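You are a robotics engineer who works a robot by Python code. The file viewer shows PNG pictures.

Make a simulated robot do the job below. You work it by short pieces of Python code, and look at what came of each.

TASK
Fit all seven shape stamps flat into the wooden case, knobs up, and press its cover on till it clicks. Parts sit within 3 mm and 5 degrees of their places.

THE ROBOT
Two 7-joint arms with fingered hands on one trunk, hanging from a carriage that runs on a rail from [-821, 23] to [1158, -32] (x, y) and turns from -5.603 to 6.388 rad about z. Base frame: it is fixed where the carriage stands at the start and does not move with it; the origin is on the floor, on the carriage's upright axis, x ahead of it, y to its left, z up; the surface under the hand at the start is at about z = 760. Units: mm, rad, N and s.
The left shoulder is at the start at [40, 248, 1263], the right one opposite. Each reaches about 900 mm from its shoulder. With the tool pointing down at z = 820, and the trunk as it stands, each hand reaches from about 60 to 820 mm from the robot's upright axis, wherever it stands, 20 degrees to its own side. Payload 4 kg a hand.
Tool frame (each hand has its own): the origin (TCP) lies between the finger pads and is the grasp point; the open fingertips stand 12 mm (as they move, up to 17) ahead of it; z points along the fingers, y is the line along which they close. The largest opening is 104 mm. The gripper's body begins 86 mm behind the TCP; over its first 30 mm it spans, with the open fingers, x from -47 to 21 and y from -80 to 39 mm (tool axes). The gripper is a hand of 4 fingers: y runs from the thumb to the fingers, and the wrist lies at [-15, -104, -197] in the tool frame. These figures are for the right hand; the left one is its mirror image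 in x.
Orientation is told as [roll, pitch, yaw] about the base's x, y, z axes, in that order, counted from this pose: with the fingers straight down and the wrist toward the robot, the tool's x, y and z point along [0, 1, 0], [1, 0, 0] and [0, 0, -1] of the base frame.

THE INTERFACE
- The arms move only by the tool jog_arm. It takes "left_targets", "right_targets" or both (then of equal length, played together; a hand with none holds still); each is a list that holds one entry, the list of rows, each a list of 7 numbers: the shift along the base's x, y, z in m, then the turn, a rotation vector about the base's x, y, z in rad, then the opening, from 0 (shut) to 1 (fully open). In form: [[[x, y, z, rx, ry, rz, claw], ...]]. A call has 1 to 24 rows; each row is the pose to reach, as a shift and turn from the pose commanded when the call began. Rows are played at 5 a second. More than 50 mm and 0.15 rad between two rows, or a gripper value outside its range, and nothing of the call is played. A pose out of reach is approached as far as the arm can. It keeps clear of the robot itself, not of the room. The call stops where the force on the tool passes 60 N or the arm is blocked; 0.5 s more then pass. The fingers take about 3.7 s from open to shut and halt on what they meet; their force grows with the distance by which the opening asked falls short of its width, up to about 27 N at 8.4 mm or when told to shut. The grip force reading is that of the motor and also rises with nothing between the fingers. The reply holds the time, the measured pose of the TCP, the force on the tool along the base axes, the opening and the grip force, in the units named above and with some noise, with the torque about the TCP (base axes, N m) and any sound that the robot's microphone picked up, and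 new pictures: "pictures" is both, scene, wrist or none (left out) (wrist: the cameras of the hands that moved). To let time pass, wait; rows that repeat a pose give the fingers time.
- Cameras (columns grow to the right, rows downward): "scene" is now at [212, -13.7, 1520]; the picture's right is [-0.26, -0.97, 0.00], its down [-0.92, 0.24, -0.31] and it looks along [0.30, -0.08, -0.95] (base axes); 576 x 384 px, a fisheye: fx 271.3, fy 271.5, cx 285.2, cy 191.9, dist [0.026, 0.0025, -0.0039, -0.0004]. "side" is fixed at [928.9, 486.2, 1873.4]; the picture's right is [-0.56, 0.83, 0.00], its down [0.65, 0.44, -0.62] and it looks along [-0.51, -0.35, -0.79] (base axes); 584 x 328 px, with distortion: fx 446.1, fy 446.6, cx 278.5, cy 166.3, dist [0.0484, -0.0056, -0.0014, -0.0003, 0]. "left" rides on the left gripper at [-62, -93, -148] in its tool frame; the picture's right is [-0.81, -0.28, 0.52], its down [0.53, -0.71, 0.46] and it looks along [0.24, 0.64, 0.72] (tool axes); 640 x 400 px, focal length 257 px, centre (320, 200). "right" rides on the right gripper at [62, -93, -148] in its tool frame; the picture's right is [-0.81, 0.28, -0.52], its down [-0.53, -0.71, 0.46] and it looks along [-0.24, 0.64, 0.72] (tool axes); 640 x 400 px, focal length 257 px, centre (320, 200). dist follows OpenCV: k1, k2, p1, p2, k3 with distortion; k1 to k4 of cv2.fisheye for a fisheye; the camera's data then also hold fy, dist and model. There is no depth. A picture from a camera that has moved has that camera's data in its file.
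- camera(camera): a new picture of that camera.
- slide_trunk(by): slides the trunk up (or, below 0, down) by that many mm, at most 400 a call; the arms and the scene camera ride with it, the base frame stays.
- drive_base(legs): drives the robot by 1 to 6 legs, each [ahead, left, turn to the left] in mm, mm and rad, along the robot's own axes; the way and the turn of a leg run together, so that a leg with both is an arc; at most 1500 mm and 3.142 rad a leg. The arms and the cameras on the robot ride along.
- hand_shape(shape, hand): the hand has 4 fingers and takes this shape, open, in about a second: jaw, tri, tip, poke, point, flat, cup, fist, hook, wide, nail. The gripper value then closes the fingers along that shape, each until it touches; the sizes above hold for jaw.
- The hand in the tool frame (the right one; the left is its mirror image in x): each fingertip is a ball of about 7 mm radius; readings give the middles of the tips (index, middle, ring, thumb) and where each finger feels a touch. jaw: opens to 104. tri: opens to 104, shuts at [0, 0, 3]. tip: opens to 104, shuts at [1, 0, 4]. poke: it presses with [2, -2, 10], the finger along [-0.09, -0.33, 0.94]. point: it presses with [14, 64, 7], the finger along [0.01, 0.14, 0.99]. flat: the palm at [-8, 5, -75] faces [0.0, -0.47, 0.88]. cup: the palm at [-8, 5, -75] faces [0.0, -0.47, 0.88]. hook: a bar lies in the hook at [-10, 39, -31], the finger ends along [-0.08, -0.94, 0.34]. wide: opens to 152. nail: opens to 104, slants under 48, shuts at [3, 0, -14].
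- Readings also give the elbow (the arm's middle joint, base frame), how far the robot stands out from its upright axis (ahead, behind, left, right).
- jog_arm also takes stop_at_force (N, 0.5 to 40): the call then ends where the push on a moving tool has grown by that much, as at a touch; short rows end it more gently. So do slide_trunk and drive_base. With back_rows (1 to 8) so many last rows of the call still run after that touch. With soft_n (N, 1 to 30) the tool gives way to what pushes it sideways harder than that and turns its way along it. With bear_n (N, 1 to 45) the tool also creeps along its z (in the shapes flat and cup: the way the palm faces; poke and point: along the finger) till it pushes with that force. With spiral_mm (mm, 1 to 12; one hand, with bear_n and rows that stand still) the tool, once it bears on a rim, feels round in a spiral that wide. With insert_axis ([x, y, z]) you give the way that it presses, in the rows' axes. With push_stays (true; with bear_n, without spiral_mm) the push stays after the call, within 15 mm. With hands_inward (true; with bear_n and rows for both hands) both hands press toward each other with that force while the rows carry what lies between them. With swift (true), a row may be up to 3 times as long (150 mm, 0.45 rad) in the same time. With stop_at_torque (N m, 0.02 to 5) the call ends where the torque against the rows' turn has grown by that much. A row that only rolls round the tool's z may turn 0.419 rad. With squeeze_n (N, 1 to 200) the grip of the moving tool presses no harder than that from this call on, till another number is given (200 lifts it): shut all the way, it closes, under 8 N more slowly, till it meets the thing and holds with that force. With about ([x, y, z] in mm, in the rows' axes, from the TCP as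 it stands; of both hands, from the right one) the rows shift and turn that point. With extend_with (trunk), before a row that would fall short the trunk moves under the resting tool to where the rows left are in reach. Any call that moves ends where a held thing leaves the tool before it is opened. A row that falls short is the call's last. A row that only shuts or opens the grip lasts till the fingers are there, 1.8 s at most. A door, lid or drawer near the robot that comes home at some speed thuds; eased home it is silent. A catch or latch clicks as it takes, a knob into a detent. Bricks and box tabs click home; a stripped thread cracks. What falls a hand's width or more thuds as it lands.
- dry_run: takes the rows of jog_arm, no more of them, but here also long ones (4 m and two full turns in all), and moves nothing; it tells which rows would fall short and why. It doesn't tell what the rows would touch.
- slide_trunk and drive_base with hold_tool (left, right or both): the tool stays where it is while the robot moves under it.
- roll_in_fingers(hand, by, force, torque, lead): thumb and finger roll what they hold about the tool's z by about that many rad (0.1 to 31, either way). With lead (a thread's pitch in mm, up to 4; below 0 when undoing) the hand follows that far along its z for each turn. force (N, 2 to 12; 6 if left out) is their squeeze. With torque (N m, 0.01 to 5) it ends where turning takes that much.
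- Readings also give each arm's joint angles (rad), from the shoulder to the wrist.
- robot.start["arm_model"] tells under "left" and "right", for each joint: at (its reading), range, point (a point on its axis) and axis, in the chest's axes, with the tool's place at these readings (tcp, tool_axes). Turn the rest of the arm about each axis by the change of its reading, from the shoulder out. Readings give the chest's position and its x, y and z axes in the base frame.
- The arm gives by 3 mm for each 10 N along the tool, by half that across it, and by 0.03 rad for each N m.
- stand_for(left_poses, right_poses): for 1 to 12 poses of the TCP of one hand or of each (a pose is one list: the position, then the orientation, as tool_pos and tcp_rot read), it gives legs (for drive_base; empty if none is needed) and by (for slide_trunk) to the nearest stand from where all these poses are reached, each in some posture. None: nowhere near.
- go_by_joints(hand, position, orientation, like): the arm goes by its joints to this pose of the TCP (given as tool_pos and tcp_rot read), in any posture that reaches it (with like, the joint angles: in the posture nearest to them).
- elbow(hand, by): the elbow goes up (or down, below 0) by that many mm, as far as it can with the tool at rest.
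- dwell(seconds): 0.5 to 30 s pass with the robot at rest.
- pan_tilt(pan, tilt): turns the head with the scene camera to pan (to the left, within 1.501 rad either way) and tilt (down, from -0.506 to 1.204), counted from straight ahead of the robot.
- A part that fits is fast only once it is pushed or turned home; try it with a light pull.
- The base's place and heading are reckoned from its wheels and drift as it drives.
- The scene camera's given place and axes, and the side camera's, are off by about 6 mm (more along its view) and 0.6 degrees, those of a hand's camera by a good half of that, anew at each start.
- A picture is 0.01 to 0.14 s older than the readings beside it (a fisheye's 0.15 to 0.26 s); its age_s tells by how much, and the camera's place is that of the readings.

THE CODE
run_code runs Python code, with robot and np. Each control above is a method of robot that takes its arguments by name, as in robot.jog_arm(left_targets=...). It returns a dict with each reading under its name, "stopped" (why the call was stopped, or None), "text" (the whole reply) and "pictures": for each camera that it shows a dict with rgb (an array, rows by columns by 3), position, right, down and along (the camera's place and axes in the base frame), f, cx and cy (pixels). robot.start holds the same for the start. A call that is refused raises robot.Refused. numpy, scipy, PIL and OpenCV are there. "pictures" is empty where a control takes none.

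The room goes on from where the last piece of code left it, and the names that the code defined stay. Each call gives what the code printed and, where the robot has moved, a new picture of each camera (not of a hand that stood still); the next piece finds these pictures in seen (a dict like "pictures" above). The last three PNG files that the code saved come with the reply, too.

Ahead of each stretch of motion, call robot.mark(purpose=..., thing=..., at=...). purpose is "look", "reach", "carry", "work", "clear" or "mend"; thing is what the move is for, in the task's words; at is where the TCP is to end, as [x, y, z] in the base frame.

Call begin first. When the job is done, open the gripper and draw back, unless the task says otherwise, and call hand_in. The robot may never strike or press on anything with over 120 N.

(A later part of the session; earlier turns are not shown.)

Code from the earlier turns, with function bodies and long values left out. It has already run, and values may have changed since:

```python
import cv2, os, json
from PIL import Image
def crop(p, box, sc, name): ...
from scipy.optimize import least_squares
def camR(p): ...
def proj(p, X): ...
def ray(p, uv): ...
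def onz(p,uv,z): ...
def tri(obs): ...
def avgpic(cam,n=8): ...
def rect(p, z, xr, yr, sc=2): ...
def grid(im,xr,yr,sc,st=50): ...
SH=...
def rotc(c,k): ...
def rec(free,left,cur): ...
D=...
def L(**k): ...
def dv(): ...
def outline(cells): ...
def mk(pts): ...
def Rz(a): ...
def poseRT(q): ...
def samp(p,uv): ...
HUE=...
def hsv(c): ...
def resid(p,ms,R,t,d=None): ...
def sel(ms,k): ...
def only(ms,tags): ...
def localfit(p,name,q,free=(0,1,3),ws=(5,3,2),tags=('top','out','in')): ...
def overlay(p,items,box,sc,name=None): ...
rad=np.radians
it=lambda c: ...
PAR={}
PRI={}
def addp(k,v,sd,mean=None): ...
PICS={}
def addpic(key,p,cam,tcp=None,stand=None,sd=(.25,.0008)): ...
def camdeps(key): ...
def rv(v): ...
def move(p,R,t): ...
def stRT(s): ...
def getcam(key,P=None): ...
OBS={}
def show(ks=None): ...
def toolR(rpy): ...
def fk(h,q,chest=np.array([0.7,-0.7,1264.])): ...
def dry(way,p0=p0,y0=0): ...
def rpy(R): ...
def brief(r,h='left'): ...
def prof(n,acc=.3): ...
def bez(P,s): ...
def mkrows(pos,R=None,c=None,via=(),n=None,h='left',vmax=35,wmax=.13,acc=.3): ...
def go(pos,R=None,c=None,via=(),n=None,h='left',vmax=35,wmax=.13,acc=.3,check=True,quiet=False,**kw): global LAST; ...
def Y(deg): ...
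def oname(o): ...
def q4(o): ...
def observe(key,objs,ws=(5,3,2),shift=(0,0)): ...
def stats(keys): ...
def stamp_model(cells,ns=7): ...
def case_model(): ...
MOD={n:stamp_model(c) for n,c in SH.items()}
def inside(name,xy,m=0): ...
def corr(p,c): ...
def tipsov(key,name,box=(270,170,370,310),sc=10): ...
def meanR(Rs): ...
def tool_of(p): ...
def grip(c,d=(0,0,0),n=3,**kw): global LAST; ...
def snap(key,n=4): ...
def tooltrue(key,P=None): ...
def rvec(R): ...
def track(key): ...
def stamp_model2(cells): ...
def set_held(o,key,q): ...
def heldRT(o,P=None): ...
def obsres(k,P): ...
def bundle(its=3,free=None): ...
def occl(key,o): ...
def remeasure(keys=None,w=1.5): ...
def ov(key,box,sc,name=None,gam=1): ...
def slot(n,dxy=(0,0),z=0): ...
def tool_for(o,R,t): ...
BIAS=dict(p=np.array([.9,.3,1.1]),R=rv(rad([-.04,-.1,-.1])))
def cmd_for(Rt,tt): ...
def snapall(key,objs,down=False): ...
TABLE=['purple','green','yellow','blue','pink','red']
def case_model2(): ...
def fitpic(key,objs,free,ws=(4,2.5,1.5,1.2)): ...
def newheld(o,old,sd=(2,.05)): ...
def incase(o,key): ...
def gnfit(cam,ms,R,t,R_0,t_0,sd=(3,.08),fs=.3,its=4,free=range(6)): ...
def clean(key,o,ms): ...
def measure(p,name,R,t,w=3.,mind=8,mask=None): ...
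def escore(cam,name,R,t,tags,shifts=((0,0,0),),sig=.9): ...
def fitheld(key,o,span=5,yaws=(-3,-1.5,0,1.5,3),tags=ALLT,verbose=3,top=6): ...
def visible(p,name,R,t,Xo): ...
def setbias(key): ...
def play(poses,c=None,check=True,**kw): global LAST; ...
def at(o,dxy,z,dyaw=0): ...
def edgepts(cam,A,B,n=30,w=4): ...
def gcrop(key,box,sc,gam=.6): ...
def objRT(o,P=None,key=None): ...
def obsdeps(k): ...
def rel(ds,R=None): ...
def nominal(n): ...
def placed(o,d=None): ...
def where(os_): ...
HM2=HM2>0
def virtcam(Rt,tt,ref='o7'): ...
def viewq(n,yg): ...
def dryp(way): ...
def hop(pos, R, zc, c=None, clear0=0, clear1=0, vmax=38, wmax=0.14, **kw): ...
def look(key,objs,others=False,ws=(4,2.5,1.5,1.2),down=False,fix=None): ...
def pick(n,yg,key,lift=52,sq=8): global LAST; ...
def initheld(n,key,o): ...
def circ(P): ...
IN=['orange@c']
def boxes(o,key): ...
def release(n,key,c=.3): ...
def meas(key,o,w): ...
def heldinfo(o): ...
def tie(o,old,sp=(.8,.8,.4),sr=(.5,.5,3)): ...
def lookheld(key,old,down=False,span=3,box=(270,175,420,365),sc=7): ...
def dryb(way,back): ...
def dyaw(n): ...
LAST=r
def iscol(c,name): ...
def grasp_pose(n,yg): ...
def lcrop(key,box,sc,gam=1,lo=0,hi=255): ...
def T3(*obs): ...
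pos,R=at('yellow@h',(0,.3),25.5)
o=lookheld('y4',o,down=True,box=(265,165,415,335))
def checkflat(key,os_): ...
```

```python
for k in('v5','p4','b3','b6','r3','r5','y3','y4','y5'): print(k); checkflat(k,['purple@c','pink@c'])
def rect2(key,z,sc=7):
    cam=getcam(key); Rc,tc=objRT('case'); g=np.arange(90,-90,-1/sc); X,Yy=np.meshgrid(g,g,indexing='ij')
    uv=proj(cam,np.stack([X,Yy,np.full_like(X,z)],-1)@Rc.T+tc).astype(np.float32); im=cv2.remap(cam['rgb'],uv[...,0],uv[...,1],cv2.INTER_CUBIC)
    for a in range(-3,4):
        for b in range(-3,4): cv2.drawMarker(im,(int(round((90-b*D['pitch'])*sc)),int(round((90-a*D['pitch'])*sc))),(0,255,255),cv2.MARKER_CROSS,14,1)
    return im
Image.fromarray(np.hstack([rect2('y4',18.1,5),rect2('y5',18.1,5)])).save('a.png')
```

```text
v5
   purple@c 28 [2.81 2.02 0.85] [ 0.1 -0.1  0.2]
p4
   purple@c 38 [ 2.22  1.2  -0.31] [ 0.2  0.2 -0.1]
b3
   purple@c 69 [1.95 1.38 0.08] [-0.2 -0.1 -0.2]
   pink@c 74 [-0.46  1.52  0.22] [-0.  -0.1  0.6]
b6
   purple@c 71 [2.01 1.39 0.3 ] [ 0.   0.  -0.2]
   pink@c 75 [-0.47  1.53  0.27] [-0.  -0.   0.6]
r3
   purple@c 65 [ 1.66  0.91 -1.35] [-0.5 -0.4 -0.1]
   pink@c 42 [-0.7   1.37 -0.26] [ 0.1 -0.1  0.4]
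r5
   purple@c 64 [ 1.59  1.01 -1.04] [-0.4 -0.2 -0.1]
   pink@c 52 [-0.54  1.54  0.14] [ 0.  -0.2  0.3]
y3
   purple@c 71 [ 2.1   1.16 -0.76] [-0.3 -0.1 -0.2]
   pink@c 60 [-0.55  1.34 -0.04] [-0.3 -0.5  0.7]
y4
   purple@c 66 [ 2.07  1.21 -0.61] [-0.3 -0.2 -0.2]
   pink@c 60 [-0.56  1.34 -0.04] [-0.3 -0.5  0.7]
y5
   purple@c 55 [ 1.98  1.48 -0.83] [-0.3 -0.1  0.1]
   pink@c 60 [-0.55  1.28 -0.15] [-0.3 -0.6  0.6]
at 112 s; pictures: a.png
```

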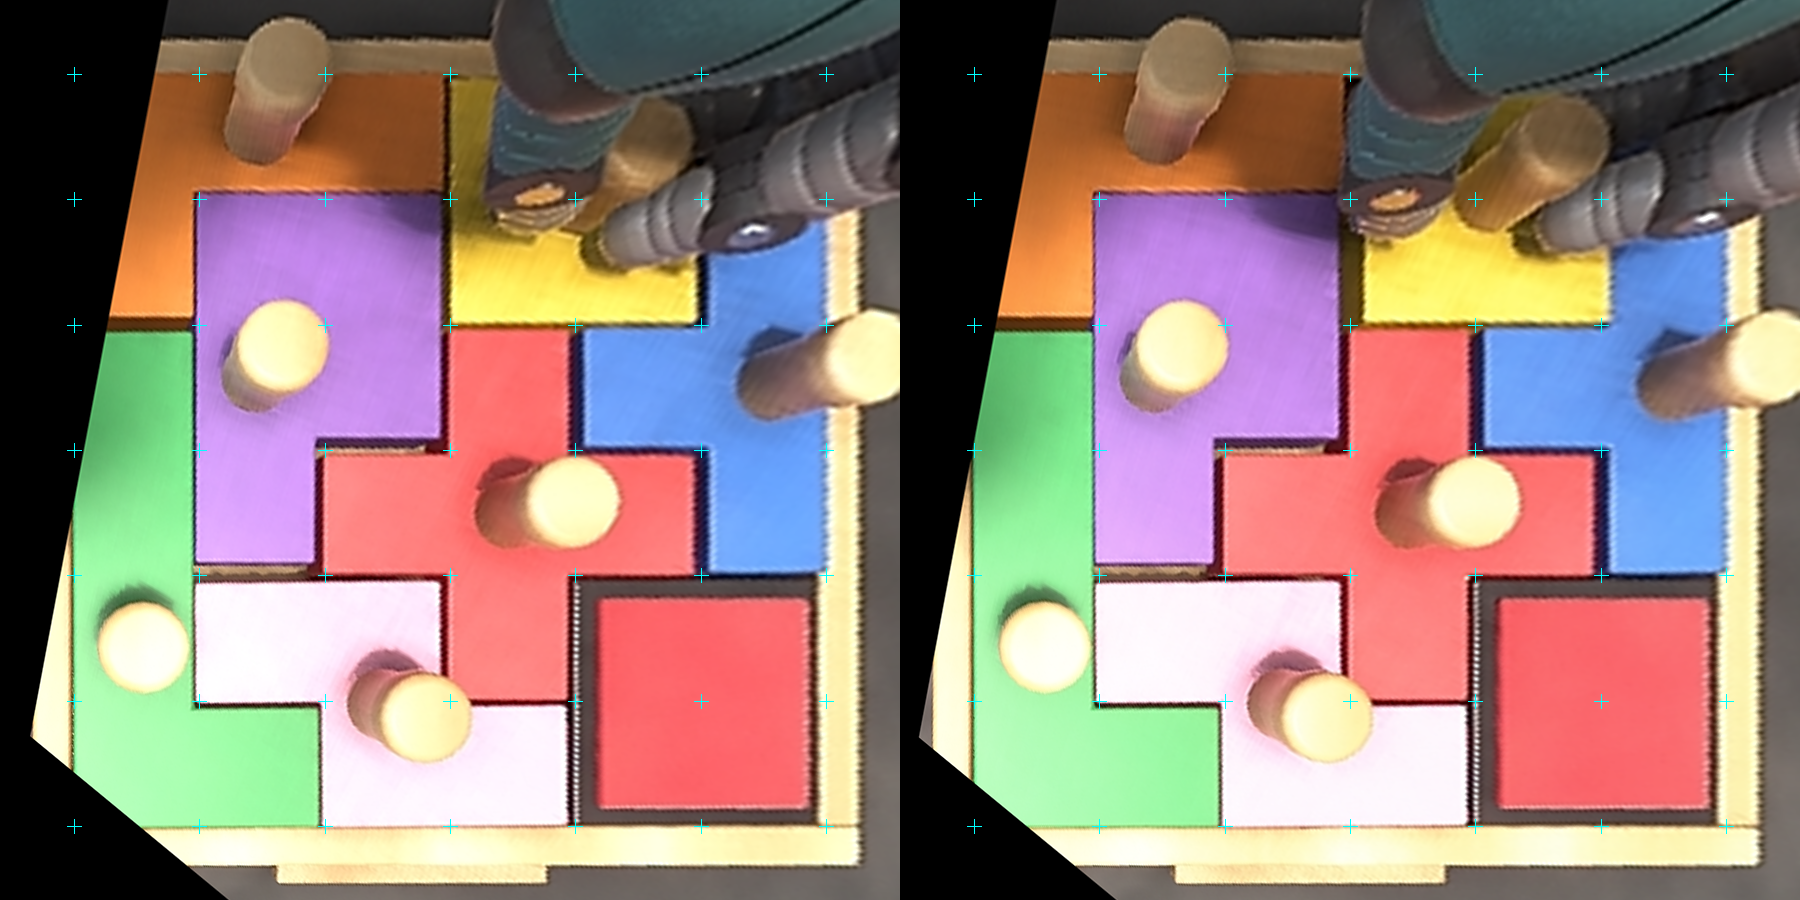

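```python
CS={'W':(-1,1),'N':(1,1),'E':(1,-1),'S':(-1,-1)}
CP=[('o5','Wt',(351.5,102.3)),('r3','Wt',(212.8,328.8)),('o5','Wl',(361.8,119.5)),('r3','Wl',(235.5,331)),('o5','Wb',(365.3,126.5)),('r3','Wb',(244,332)),
('o5','Nt',(285.5,86)),('g2','Nt',(597.5,200)),('o5','Nl',(292.5,98.5)),('g2','Nl',(576,211.7)),('o5','Sl',(459.5,.5)),('o5','Sb',(462.3,9)),('o5','Et',(354,5)),
('y5','Wt',(304,156.3)),('y5','Wl',(317.8,171)),('y5','Wb',(322.3,178)),('y5','St',(369.8,41)),('y5','Sl',(382,54)),('y5','Sb',(385,61.5)),('y5','Et',(287.8,70.5)),
('o5','K',(343.5,27.5)),('side0','K',(207.3,161.0)),('scene0','K',(326.0,210.5)),('right0','K',(230,387.5)),('y5','K',(281,88.3))]
def cpt(nm,g):
    if nm=='K': return np.array([0,0,g[4]])
    s=np.array(CS[nm[0]]); return {'t':np.r_[s*g[0],g[2]],'l':np.r_[s*g[1],g[3]],'b':np.r_[s*g[1],0]}[nm[1]]
cams={k:getcam(k) for k,_,_ in CP}
def f(x):
    R,t=poseRT(x[:4]); return np.concatenate([proj(cams[k],R@cpt(nm,x[4:])+t)-u for k,nm,u in CP])
r=least_squares(f,[352,-160,770,rad(-46),82,87.5,32,9,56],loss='soft_l1',f_scale=.5); CQ=r.x[:4].copy(); CG=r.x[4:].copy()
print(CQ[:3].round(2),np.degrees(CQ[3]),CG.round(2)); print([(k,nm,e.round(1).tolist()) for (k,nm,u),e in zip(CP,r.fun.reshape(-1,2))])
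```

```text
[ 351.76 -160.54  768.78] -46.20010504851123 [83.38 87.7  32.52 10.73 56.59]
[('o5', 'Wt', [0.4, 0.2]), ('r3', 'Wt', [-0.0, -1.1]), ('o5', 'Wl', [-0.5, 0.6]), ('r3', 'Wl', [0.1, 0.2]), ('o5', 'Wb', [0.3, -0.0]), ('r3', 'Wb', [0.0, 0.6]), ('o5', 'Nt', [0.6, 1.2]), ('g2', 'Nt', [-0.1, 0.1]), ('o5', 'Nl', [-0.4, 0.7]), ('g2', 'Nl', [0.4, 0.3]), ('o5', 'Sl', [0.3, -0.7]), ('o5', 'Sb', [-0.6, 0.1]), ('o5', 'Et', [-0.2, -0.2]), ('y5', 'Wt', [-0.5, -0.7]), ('y5', 'Wl', [-1.2, 0.6]), ('y5', 'Wb', [-0.0, -0.8]), ('y5', 'St', [0.2, 0.5]), ('y5', 'Sl', [-0.0, 0.1]), ('y5', 'Sb', [0.4, -0.0]), ('y5', 'Et', [-1.7, -1.0]), ('o5', 'K', [0.3, 0.4]), ('side0', 'K', [-0.4, -0.5]), ('scene0', 'K', [0.3, -0.3]), ('right0', 'K', [0.8, 1.0]), ('y5', 'K', [-0.2, 0.1])]
at 112 s; pictures: none, as the robot has not moved
```

```python
r=play(rel([(0,-.5,1.5),(0,-1,3),(0,-1,5)]),c=.32,check=False)
BIAS['p']=np.array([-1.4,.5,0]); BIAS['R']=rv(rad([.3,.15,-.25]))
def cover_grasp(): R=Y(-65); return R,np.r_[CQ[:2],CQ[2]+CG[2]+16]-R@np.array([.3,-.3,0])
pos,R=cmd_for(*cover_grasp())
robot.mark(purpose='reach',thing='cover of the case',at=pos.tolist())
r=hop(pos,R,856,c=.48,clear0=2,clear1=2)
addp('o_yellow@c2',PAR['o_yellow@c'],[3,3,.05]); addp('o_purple@c2',PAR['o_purple@c'],[3,3,.05]); IN=[{'yellow@c':'yellow@c2','purple@c':'purple@c2'}.get(a,a) for a in IN]
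snapall('c1',['case']+IN)
def wire(key,R,t,box=(140,0,640,400),sc=3.2,lo=20,hi=220,draw=True):
    cam=getcam(key); c=lcrop(key,box,sc,lo=lo,hi=hi); x0,y0=box[:2]
    P=[]
    for l in 'tlb':
        for a,b in('WN','NE','ES','SW'): P+=[(p_,l) for p_ in np.linspace(cpt(a+l,CG),cpt(b+l,CG),16)]
    P+=[(np.array([13*np.cos(a),13*np.sin(a),CG[4]-.5]),'t') for a in np.linspace(0,6.28,16)]
    for p_,l in P if draw else []:
        X=R@p_+t
        if (X-cam['position'])@cam['along']>20:
            u=proj(cam,X)
            if abs(u).max()<3000: cv2.circle(c,(int(((u[0]-x0+.5)*sc-.5)*8),int(((u[1]-y0+.5)*sc-.5)*8)),11,{'t':(255,0,0),'l':(0,255,0),'b':(0,90,255)}[l],-1,cv2.LINE_AA,3)
    return c
Image.fromarray(wire('c1',*poseRT(CQ))).save('a.png'); ov('c1scene',(190,150,280,240),10,'b.png'); track('c1')
```

```text
time_s: 113.2 | tool_pos: [358.9, 65.5, 809.0] | tcp_rot: [0.038, -0.08, -1.504] | wrist_force: [0.2, -0.8, 0.1] | wrist_torque: [0.01, -0.02, 0.01] | opening: 32.3 | gripper_force: 0.1 | shape: tri | fingertips: [[-9.5, 24.1, 4.3], [8.9, 24.4, 3.4], [24.8, -6.7, -54.7], [0.0, -25.0, 2.2]] | joint angles: [0.702, 0.503, -0.995, 1.379, 1.424, -1.005, -1.031] | elbow: [73.5, 387.3, 1045.0] | left joints allow a turn about the tool's z of: [2.094, -2.967] | stands out: [585.0, 94.0, 465.0, 383.0] | stops so far: 1
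time_s: 116.3 | tool_pos: [351.1, -162.7, 817.3] | tcp_rot: [-0.006, -0.001, -1.131] | wrist_force: [-0.3, -0.5, 0.2] | wrist_torque: [0.05, -0.05, 0.02] | opening: 48.5 | gripper_force: 0.1 | shape: tri | fingertips: [[-9.2, 31.1, 4.7], [8.2, 31.6, 4.0], [24.8, -6.7, -54.7], [0.3, -32.8, 2.8]] | joint angles: [0.808, -0.009, -1.168, 1.134, 0.838, -0.901, -0.178] | elbow: [110.5, 221.7, 1049.4] | left joints allow a turn about the tool's z of: [0.873, -1.222] | stands out: [579.0, 94.0, 314.0, 383.0] | stops so far: 1
   c1 true [ 351.11 -161.71  816.31] true-cmd [-1.91 -0.27 -1.  ] [ 0.14  0.5  -0.16]
at 116 s; pictures: scene, left, side, a.png, b.png
```

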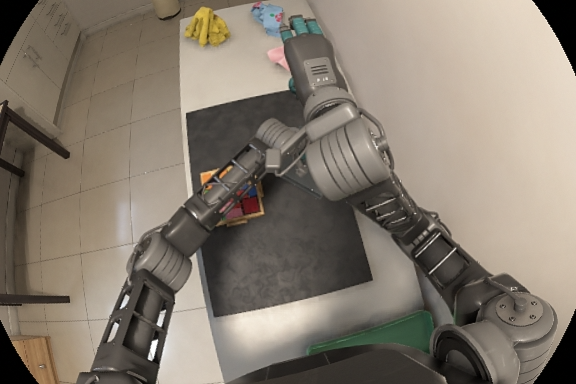

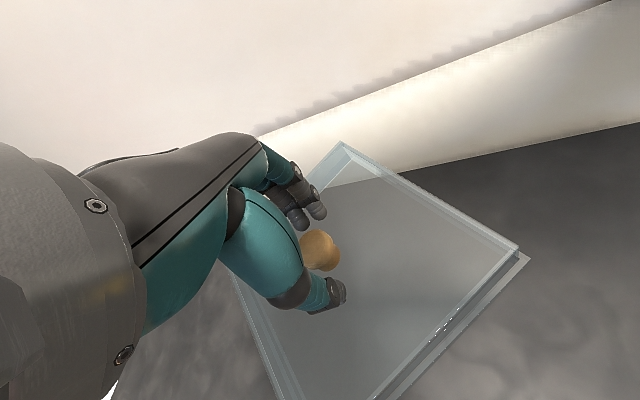

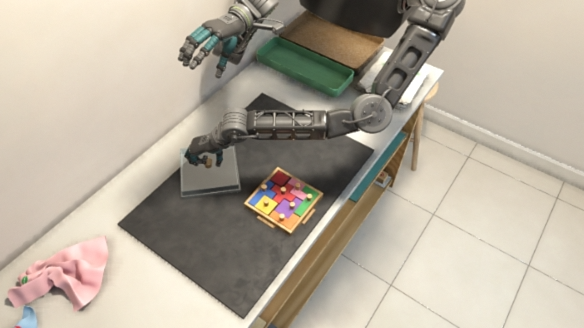

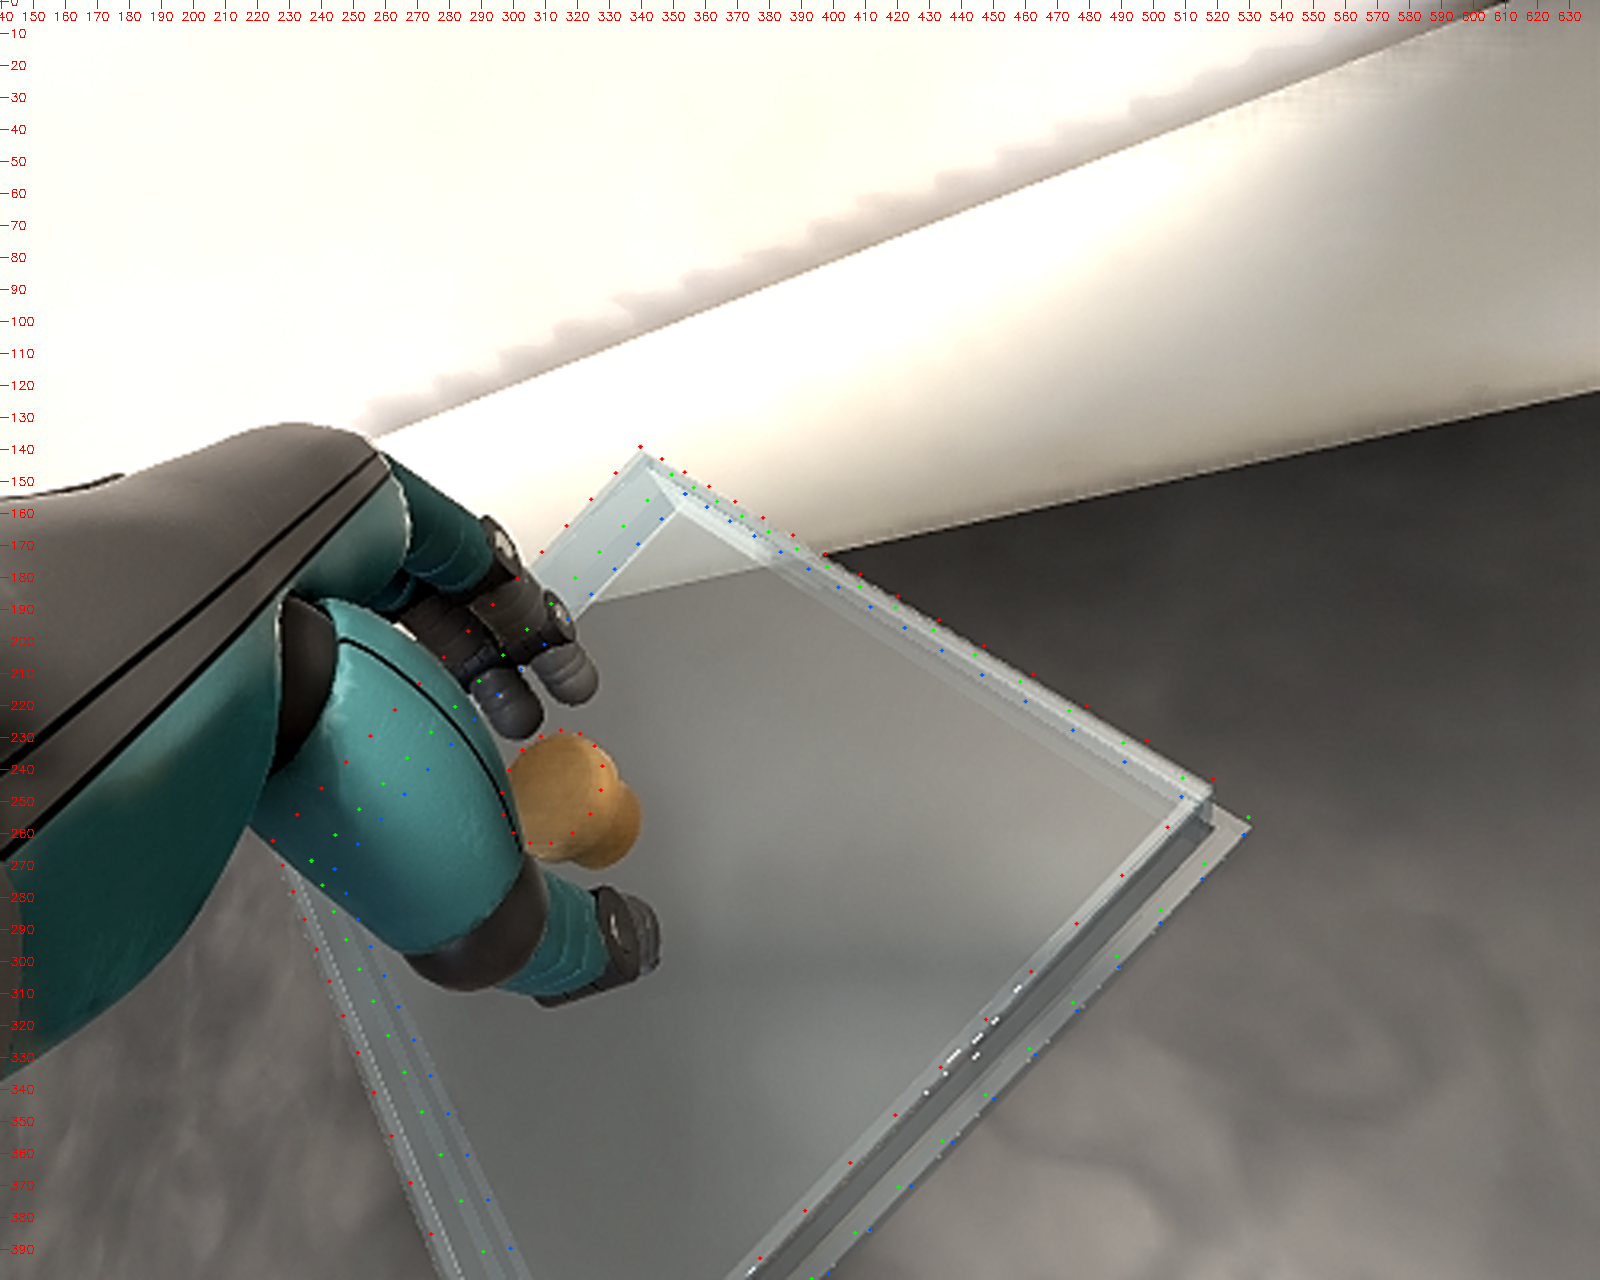

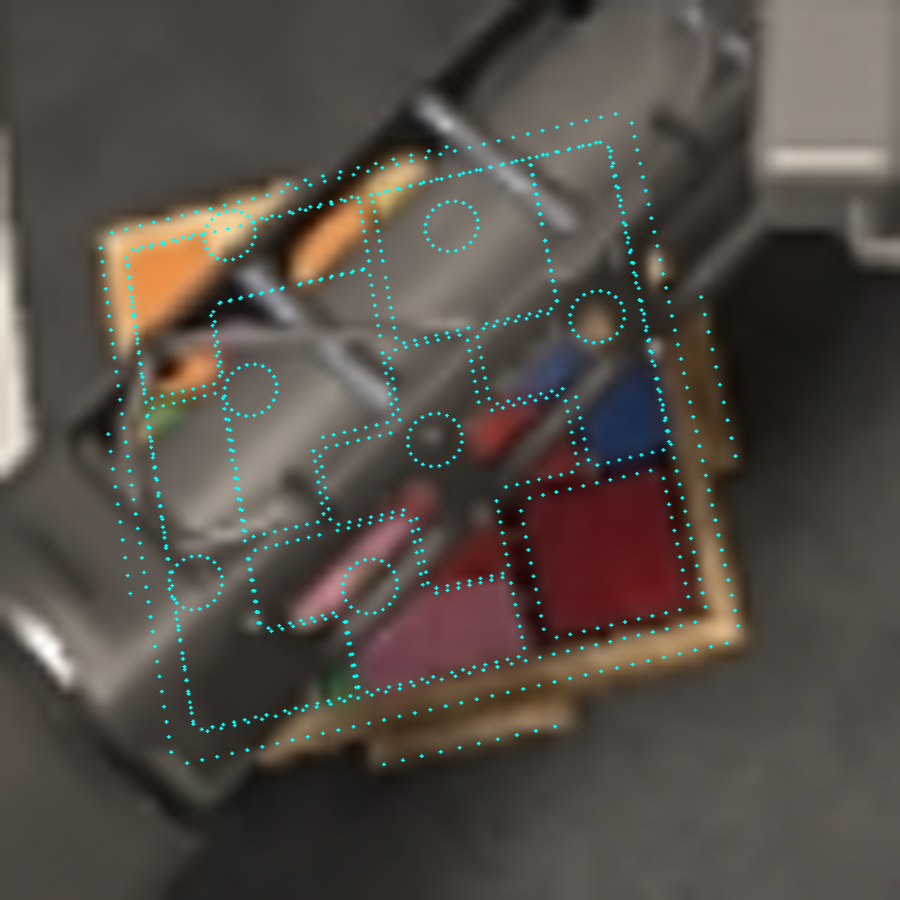

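```python
oldP=PRI['D']; D.update(vo=87.7,vh=32.5,vkr=13.5,vkh=56.0,vt=83.2,vl=10.7); DN=list(D)
sd=np.r_[oldP[1],1,1.5]; mean=np.r_[oldP[0],83.2,10.7]
for k,s_ in(('vo',1),('vh',1.5),('vkr',1),('vkh',1.5)): mean[DN.index(k)]=D[k]; sd[DN.index(k)]=s_
addp('D',dv(),sd,mean=mean)
for n,c in SH.items(): MOD[n]=stamp_model2(c)
MOD['case']=case_model2()
pts=[]
for n in [(1,0),(0,1),(-1,0),(0,-1)]:
    t=(-n[1],n[0])
    for s in np.linspace(-.96,.96,32):
        u,v=n[0]+s*t[0],n[1]+s*t[1]
        pts+=[([L(vt=u),L(vt=v),L(vh=1)],(*t,0),(*n,0),'vt'),([L(vo=u),L(vo=v),L(vl=1)],(*t,0),(*n,0),'vl'),([L(vo=u),L(vo=v),L()],(*t,0),(*n,0),'vb')]
for a in np.linspace(0,2*np.pi,24,endpoint=False): pts.append(([L(vkr=np.cos(a)),L(vkr=np.sin(a)),L(vkh=1)],(-np.sin(a),np.cos(a),0),(np.cos(a),np.sin(a),0),'knob'))
MOD['cover']=mk(pts); HUE['cover']=(0,180)
_v3=visible
def visible(p,name,R,t,Xo):
    if name!='cover': return _v3(p,name,R,t,Xo)
    m=MOD[name]; tag=m['tag']; V=R.T@(p['position']-t)-Xo; face=(V*m['N']).sum(1)/V[:,2]
    def at_z(z): return np.abs(Xo[:,:2]+V[:,:2]/V[:,2:]*(z-Xo[:,2:])).max(1)
    up=np.min([at_z(z) for z in np.linspace(D['vl'],D['vh'],5)],0)-D['vt']; lo=np.min([at_z(z) for z in(0,D['vl'])],0)-D['vo']
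    return ((tag=='vt')&(face<0)&(lo>1))|((tag=='vl')&(face<0)&(up>2))|((tag=='vb')&(face>.12))|((tag=='knob')&(face<-.1))
_m2=meas
def meas(key,o,w):
    if oname(o)!='cover': return _m2(key,o,w)
    cam=getcam(key); ms=measure(cam,'cover',*objRT(o,key=key),w=w,mind=4,mask=HM2 if PICS[key]['cam']=='left' else None)
    if len(ms['idx'])>=6: OBS[key,o]=ms
addp('o_cover',np.r_[CQ,0,0],[3,3,2,.03,.0015,.0015])
CK=['o5','o6','o7','y3','y4','y5','r3','r4','g1','g2','p3','p5','y1','y2','b3','b5','right0']
fitpic('c1',['cover'],['n_c1'],ws=(3,2))
for w in(2,1.5,1.2,1.2):
    for k in CK+['c1']: meas(k,'cover',w)
    bundle(2,free=['o_cover','D','n_c1','n_g2','n_y2'] if w>1.2 else None)
print({k:round(D[k],2) for k in DN if k[0]=='v'}); show(['o_cover','n_c1']); print([(k,len(OBS[k,'cover']['idx']),round(float(np.median(np.abs(obsres((k,'cover'),PAR))))*.3,2)) for k in CK+['c1'] if (k,'cover') in OBS])
PICS['c1']['objs']=['cover']; ov('c1',(215,125,545,400),5,'a.png'); CQ=PAR['o_cover'][:4].copy(); CG=np.array([D[k] for k in('vt','vo','vh','vl','vkh')]); track('c1'); print(cover_grasp()[1]-tooltrue('c1')[1])
ov('c1side',(238,158,330,240),11,'b.png');
```

```text
{'vo': np.float64(88.14), 'vh': np.float64(33.52), 'vkr': np.float64(13.11), 'vkh': np.float64(57.07), 'vt': np.float64(82.87), 'vl': np.float64(10.63)}
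o_cover [ 352.23 -160.5   768.91  -46.4    -0.06    0.16] +- [0.27 0.3  0.23 0.05 0.04 0.03]
n_c1 [ 0.13 -0.16  0.87  0.    0.01  0.03] +- [0.29 0.33 0.29 0.07 0.08 0.05]
[('o5', 100, 0.14), ('o6', 97, 0.16), ('o7', 96, 0.17), ('y3', 102, 0.12), ('y4', 106, 0.11), ('y5', 107, 0.15), ('r3', 34, 0.5), ('r4', 30, 0.32), ('g1', 7, 0.16), ('g2', 13, 0.04), ('p3', 79, 0.13), ('p5', 84, 0.15), ('y1', 18, 0.2), ('y2', 37, 0.16), ('b3', 26, 0.09), ('b5', 28, 0.07), ('right0', 74, 0.07), ('c1', 65, 0.07)]
   c1 true [ 351.09 -161.87  817.34] true-cmd [-1.93 -0.43  0.04] [ 0.12  0.5  -0.14]
[1.00095408 0.96971266 1.08971978]
at 116 s; pictures: a.png, b.png
```

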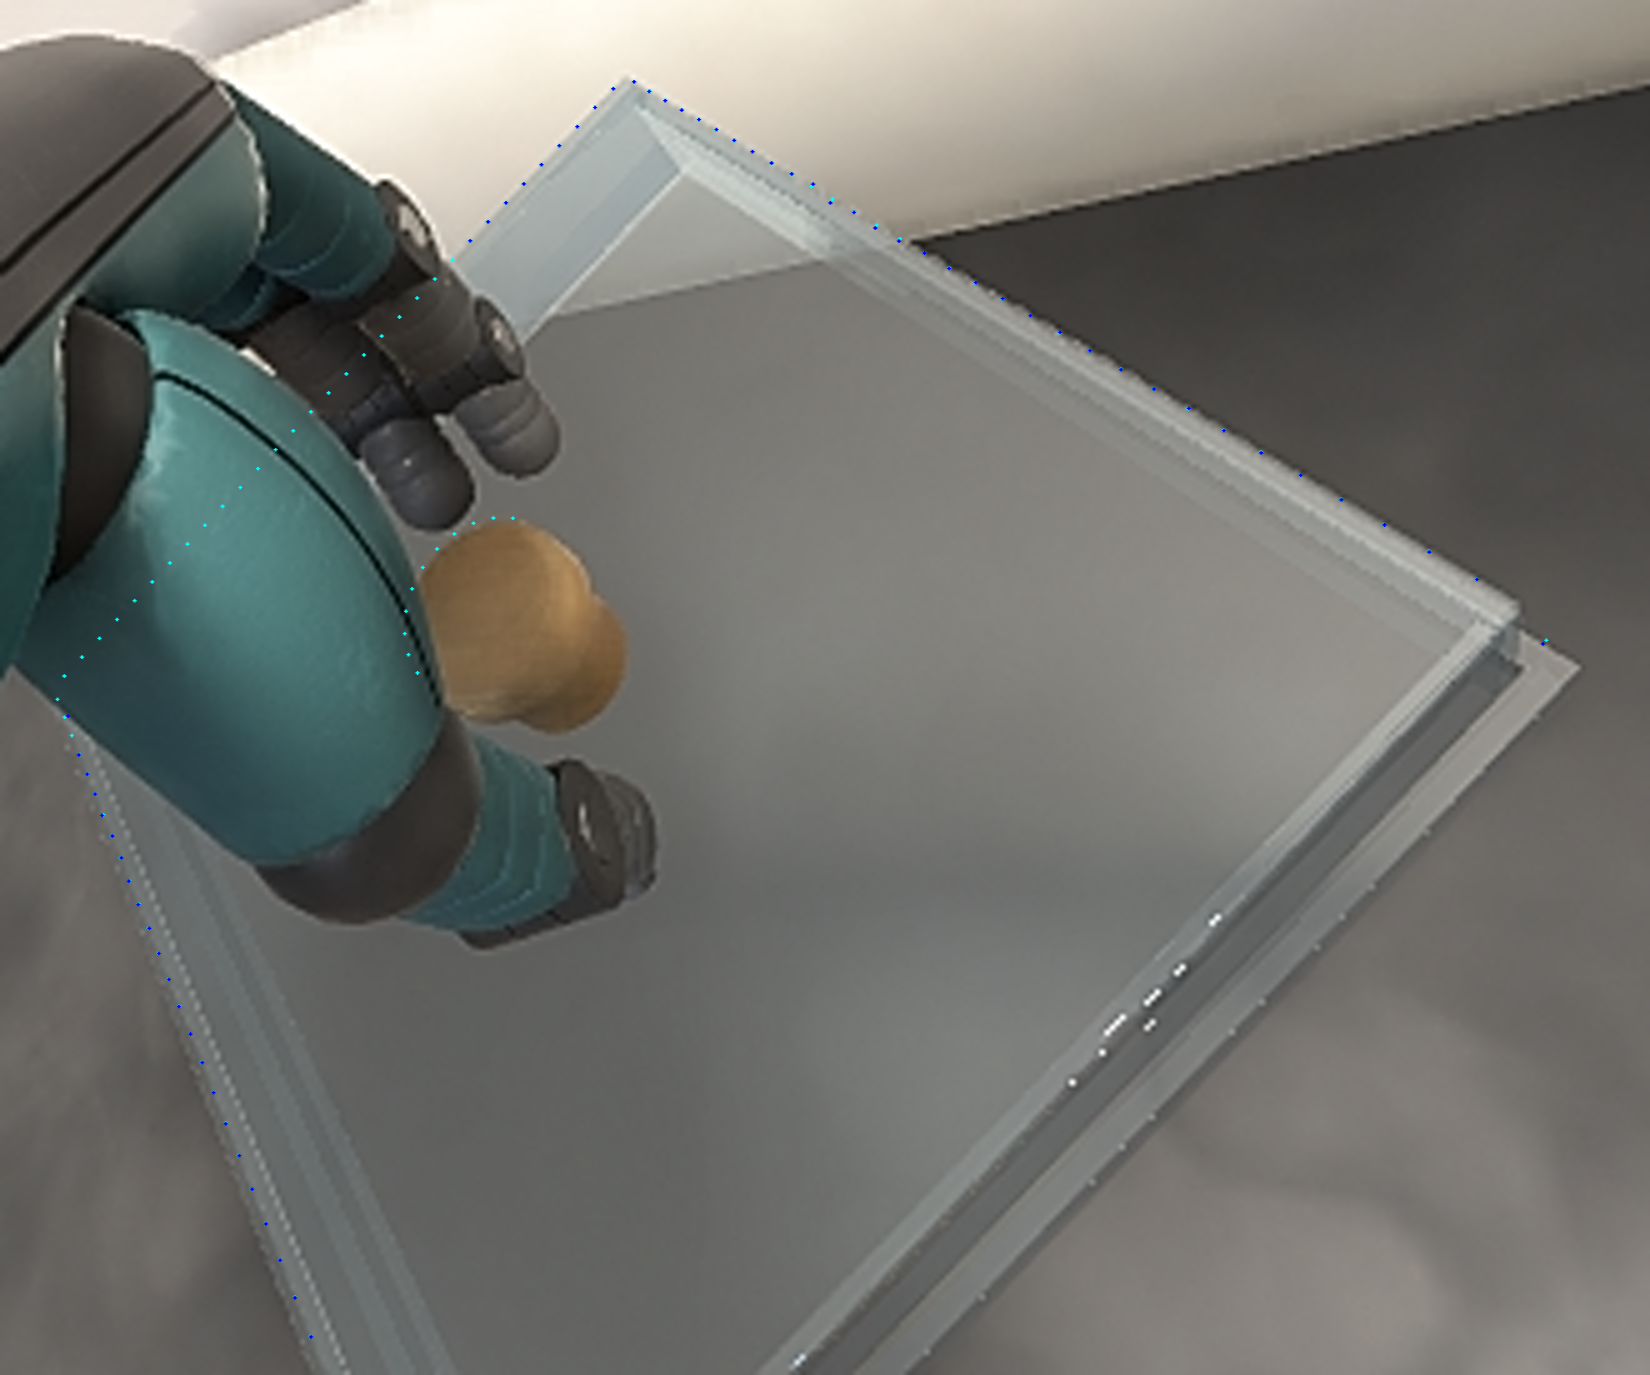

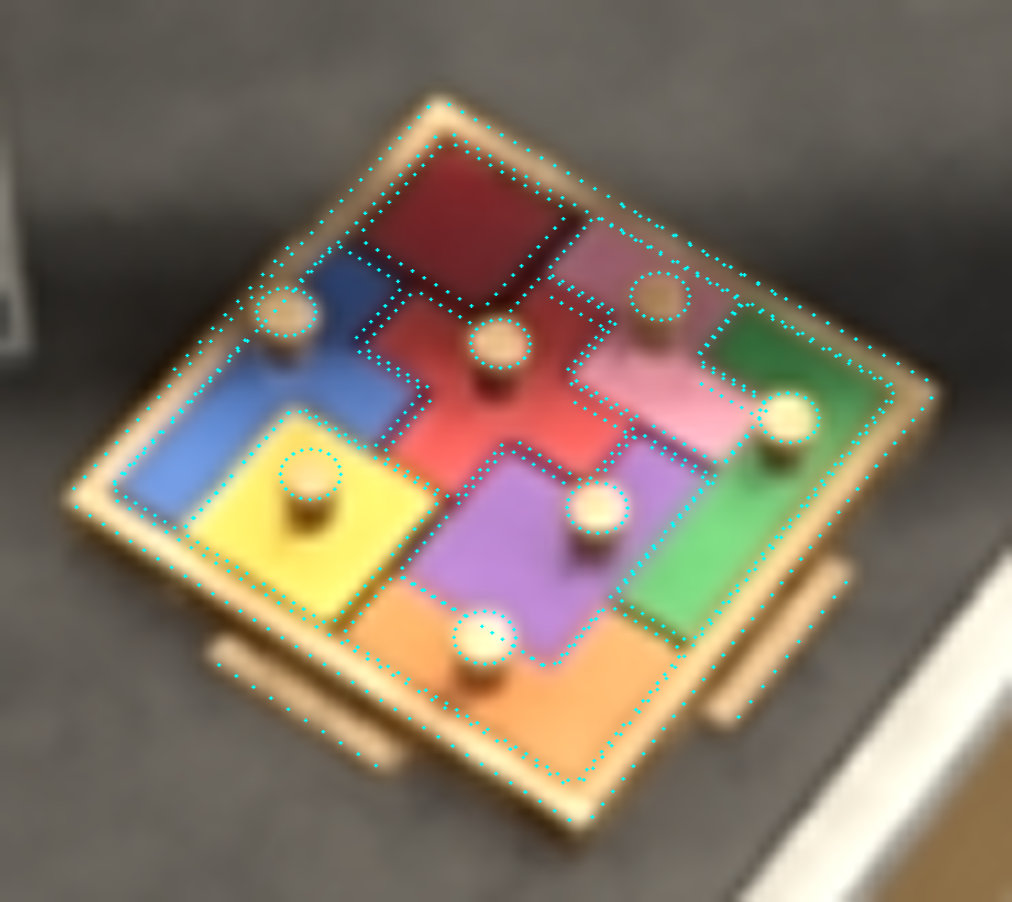

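```python
import inspect
print({k:(np.shape(v) if hasattr(v,'__len__') else v) for k,v in MOD['cover'].items()})
Image.fromarray(wire('c1',*objRT('cover'),box=(0,0,640,400),sc=2.4)).save('a.png')
Image.fromarray(wire('c1',*objRT('cover'),box=(0,0,640,400),sc=2.4,draw=False)).save('b.png')
```

```text
{'A': (408, 3, 25), 'T': (408, 3), 'N': (408, 3), 'tag': (408,)}
at 116 s; pictures: a.png, b.png
```

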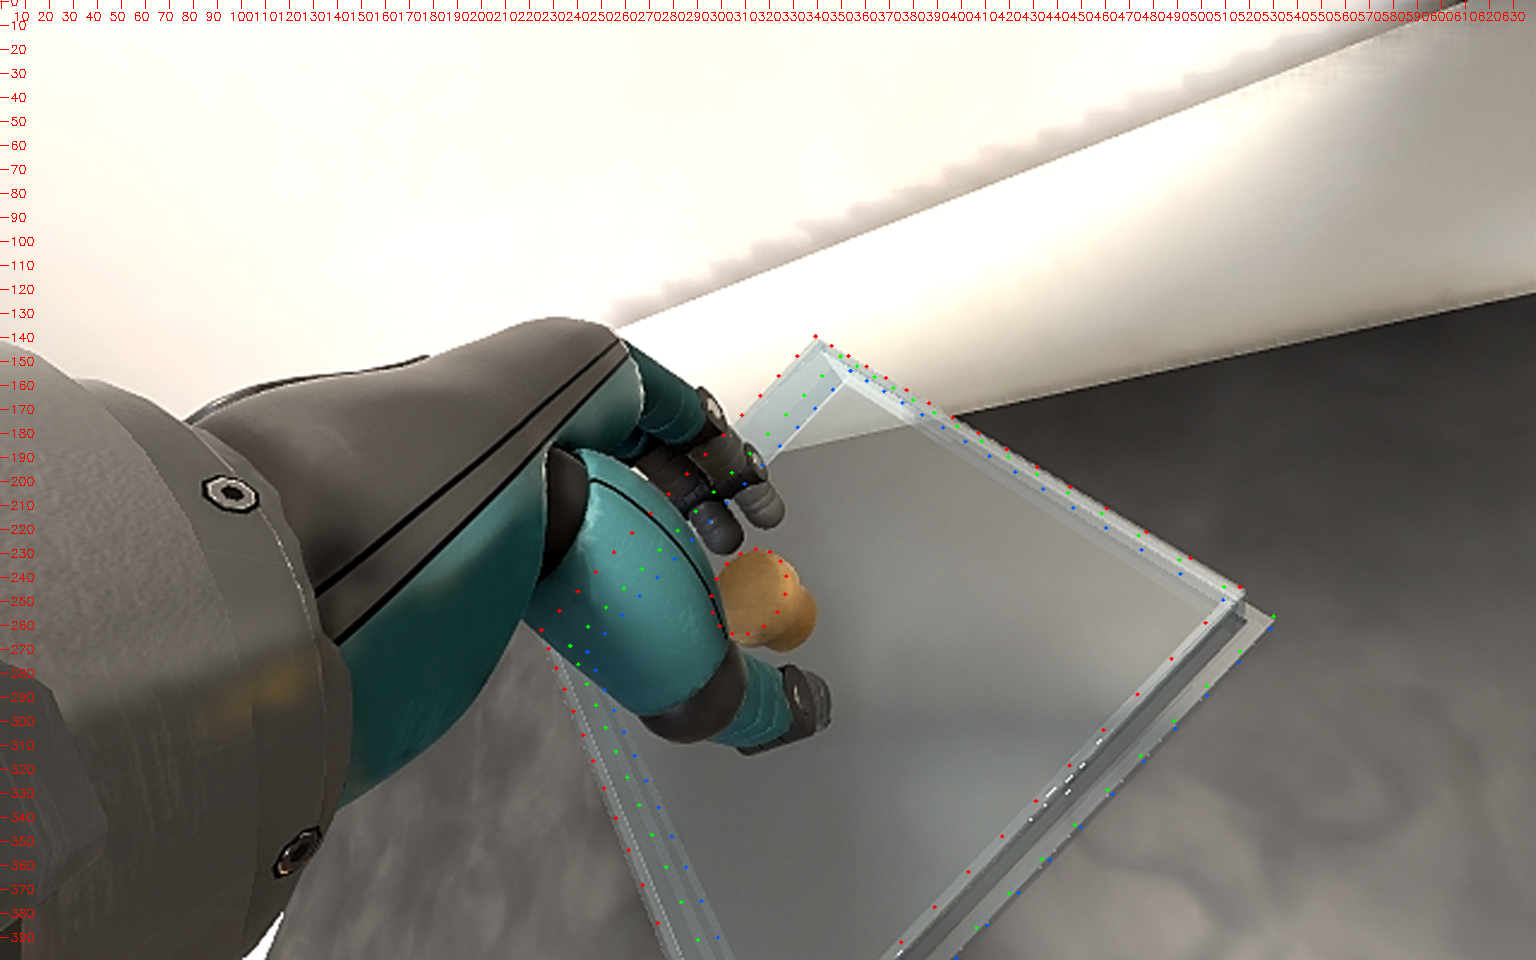

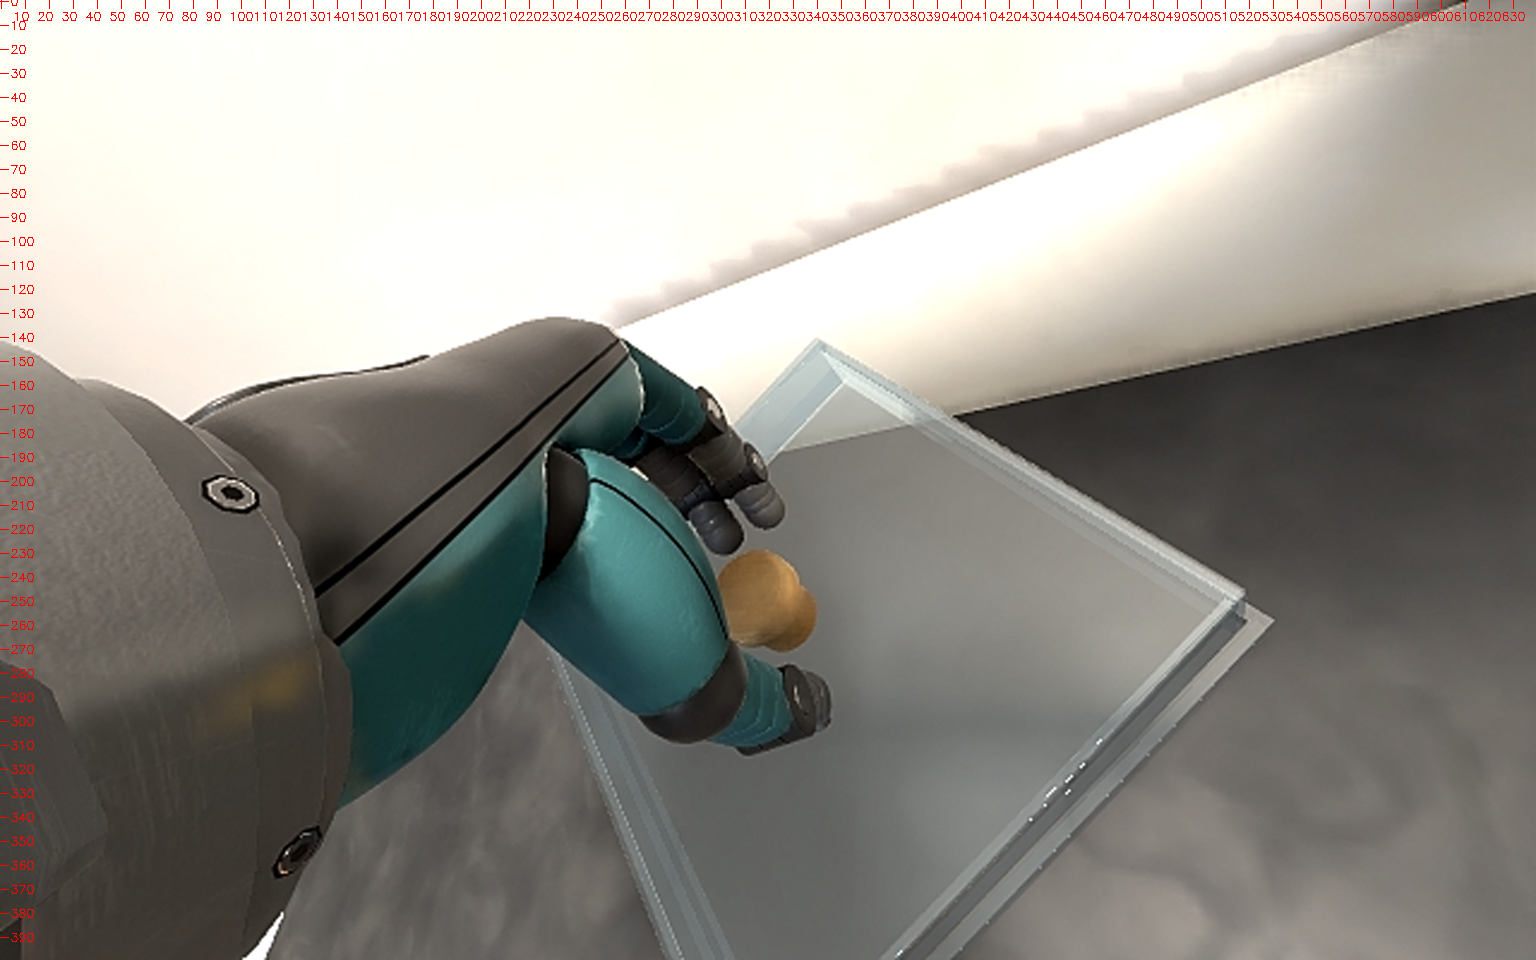

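```python
def visible(p,name,R,t,Xo):
    if name!='cover': return _v3(p,name,R,t,Xo)
    m=MOD[name]; tag=m['tag']; V=R.T@(p['position']-t)-Xo; face=(V*m['N']).sum(1)/V[:,2]
    def at_z(z): return np.abs(Xo[:,:2]+V[:,:2]/V[:,2:]*(z-Xo[:,2:])).max(1)
    up=np.min([at_z(z) for z in np.linspace(D['vl'],D['vh'],5)],0)-D['vt']; lo=np.min([at_z(z) for z in(0,D['vl'])],0)-D['vo']
    return ((tag=='vt')&(face<0)&(lo>1))|((tag=='vl')&(face<0)&(up>2))|((tag=='vb')&(face>=0)&(up>2))|((tag=='knob')&(face<-.1))
R,t=objRT('cover'); print(R.T@(getcam('c1')['position']-t), PAR['o_cover'],{k:round(D[k],2) for k in DN})
for w in(2.5,1.5,1.2):
    meas('c1','cover',w); bundle(3,free=['n_c1','o_cover','D'])
ms=OBS['c1','cover']; r=resid(getcam('c1'),ms,*objRT('cover'))
m=MOD['cover']
for tg in set(m['tag'][ms['idx']]):
    for nv in([1,0],[-1,0],[0,1],[0,-1]):
        s=(m['tag'][ms['idx']]==tg)&(m['N'][ms['idx']][:,:2]@nv>.7)
        if s.sum(): print(tg,nv,s.sum(),r[s].mean().round(2),r[s].std().round(2))
print(PAR['o_cover'],{k:round(D[k],2) for k in DN}); track('c1')
print([k for k in OBS if k[1]=='cover'])
ov('c1',(200,120,560,400),4,'a.png')
print(LAST['text'])
```

```text
[-111.43701735  -30.09313994  198.16088043] [ 352.2336766  -160.49978996  768.91339054   -0.8098338    -0.00104076    0.00279416] {'pitch': np.float64(25.06), 'shr': np.float64(0.58), 'th': np.float64(10.03), 'kr': np.float64(7.84), 'kh': np.float64(29.35), 'ci': np.float64(75.76), 'co': np.float64(83.64), 'ch': np.float64(16.07), 'pad': np.float64(21.02), 'padh': np.float64(18.23), 'padc': np.float64(50.7), 'lo': np.float64(92.76), 'lh': np.float64(1.09), 'll': np.float64(30.0), 'vo': np.float64(88.14), 'vh': np.float64(33.52), 'vkr': np.float64(13.11), 'vkh': np.float64(57.07), 'shr2': np.float64(0.69), 'fl':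 np.float64(4.87), 'pb': np.float64(25.85), 'pbh': np.float64(14.0), 'rest': np.float64(8.7), 'vt': np.float64(82.87), 'vl': np.float64(10.63)}
vb [-1, 0] 21 -0.0 0.12
vl [0, -1] 1 -0.73 0.0
vt [1, 0] 9 -0.13 0.04
vt [0, 1] 23 0.01 0.13
vt [0, -1] 32 -0.01 0.25
[ 352.23854767 -160.42224497  768.88792139   -0.80976168   -0.00099129    0.00285998] {'pitch': np.float64(25.06), 'shr': np.float64(0.58), 'th': np.float64(10.03), 'kr': np.float64(7.84), 'kh': np.float64(29.35), 'ci': np.float64(75.76), 'co': np.float64(83.64), 'ch': np.float64(16.07), 'pad': np.float64(21.02), 'padh': np.float64(18.23), 'padc': np.float64(50.7), 'lo': np.float64(92.76), 'lh': np.float64(1.09), 'll': np.float64(30.0), 'vo': np.float64(88.06), 'vh': np.float64(33.52), 'vkr': np.float64(13.15), 'vkh': np.float64(57.11), 'shr2': np.float64(0.69), 'fl': np.float64(4.87), 'pb': np.float64(25.85), 'pbh': np.float64(14.0), 'rest': np.float64(8.7), 'vt': np.float64(82.96), 'vl': np.float64(10.73)}
   c1 true [ 350.71 -161.34  817.57] true-cmd [-2.3   0.09  0.27] [ 0.04  0.52 -0.13]
[('c1', 'cover'), ('o5', 'cover'), ('o6', 'cover'), ('o7', 'cover'), ('y3', 'cover'), ('y4', 'cover'), ('y5', 'cover'), ('r3', 'cover'), ('r4', 'cover'), ('g1', 'cover'), ('g2', 'cover'), ('p3', 'cover'), ('p5', 'cover'), ('y1', 'cover'), ('y2', 'cover'), ('b3', 'cover'), ('b5', 'cover'), ('right0', 'cover')]
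time_s: 116.3
left_tool_pos: [351.1, -162.7, 817.3]
left_tcp_rot: [-0.006, -0.001, -1.131]
left_wrist_force: [-0.3, -0.5, 0.2]
left_wrist_torque: [0.05, -0.05, 0.02]
left_opening: 48.5
left_gripper_force: 0.1
left_shape: tri
left_fingertips: [[-9.2, 31.1, 4.7], [8.2, 31.6, 4.0], [24.8, -6.7, -54.7], [0.3, -32.8, 2.8]]
left_joint angles: [0.808, -0.009, -1.168, 1.134, 0.838, -0.901, -0.178]
left_elbow: [110.5, 221.7, 1049.4]
right_tool_pos: [356.1, -103.7, 1202.9]
right_tcp_rot: [-0.066, -0.811, -0.003]
right_wrist_force: [-0.1, -0.5, -0.5]
right_wrist_torque: [0.02, 0.03, 0.01]
right_opening: 103.8
right_gripper_force: 0.1
right_shape: jaw
right_fingertips: [[6.8, 57.8, 2.3], [-10.7, 58.7, 4.1], [-28.2, 58.5, 0.5], [-0.2, -59.4, 2.8]]
right_joint angles: [0.471, 0.236, -0.593, 2.398, -0.417, -1.478, 0.541]
right_elbow: [36.2, -300.8, 987.1]
left joints allow a turn about the tool's z of: [0.873, -1.222]
trunk travel left (down, up): [-385.0, 378.0]
robot x, y, heading: [-168.6, 4.9, 0.004]
stands out: [579.0, 94.0, 314.0, 383.0]
chest position: [-170.5, 4.1, 1264.4]
chest axes: [[1.0, 0.0017, 0.0], [-0.0017, 1.0, 0.0], [0.0, 0.0, 1.0]]
head pan, tilt: [-0.258, 1.251]
stops so far: 1
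at 116 s; pictures: a.png
```

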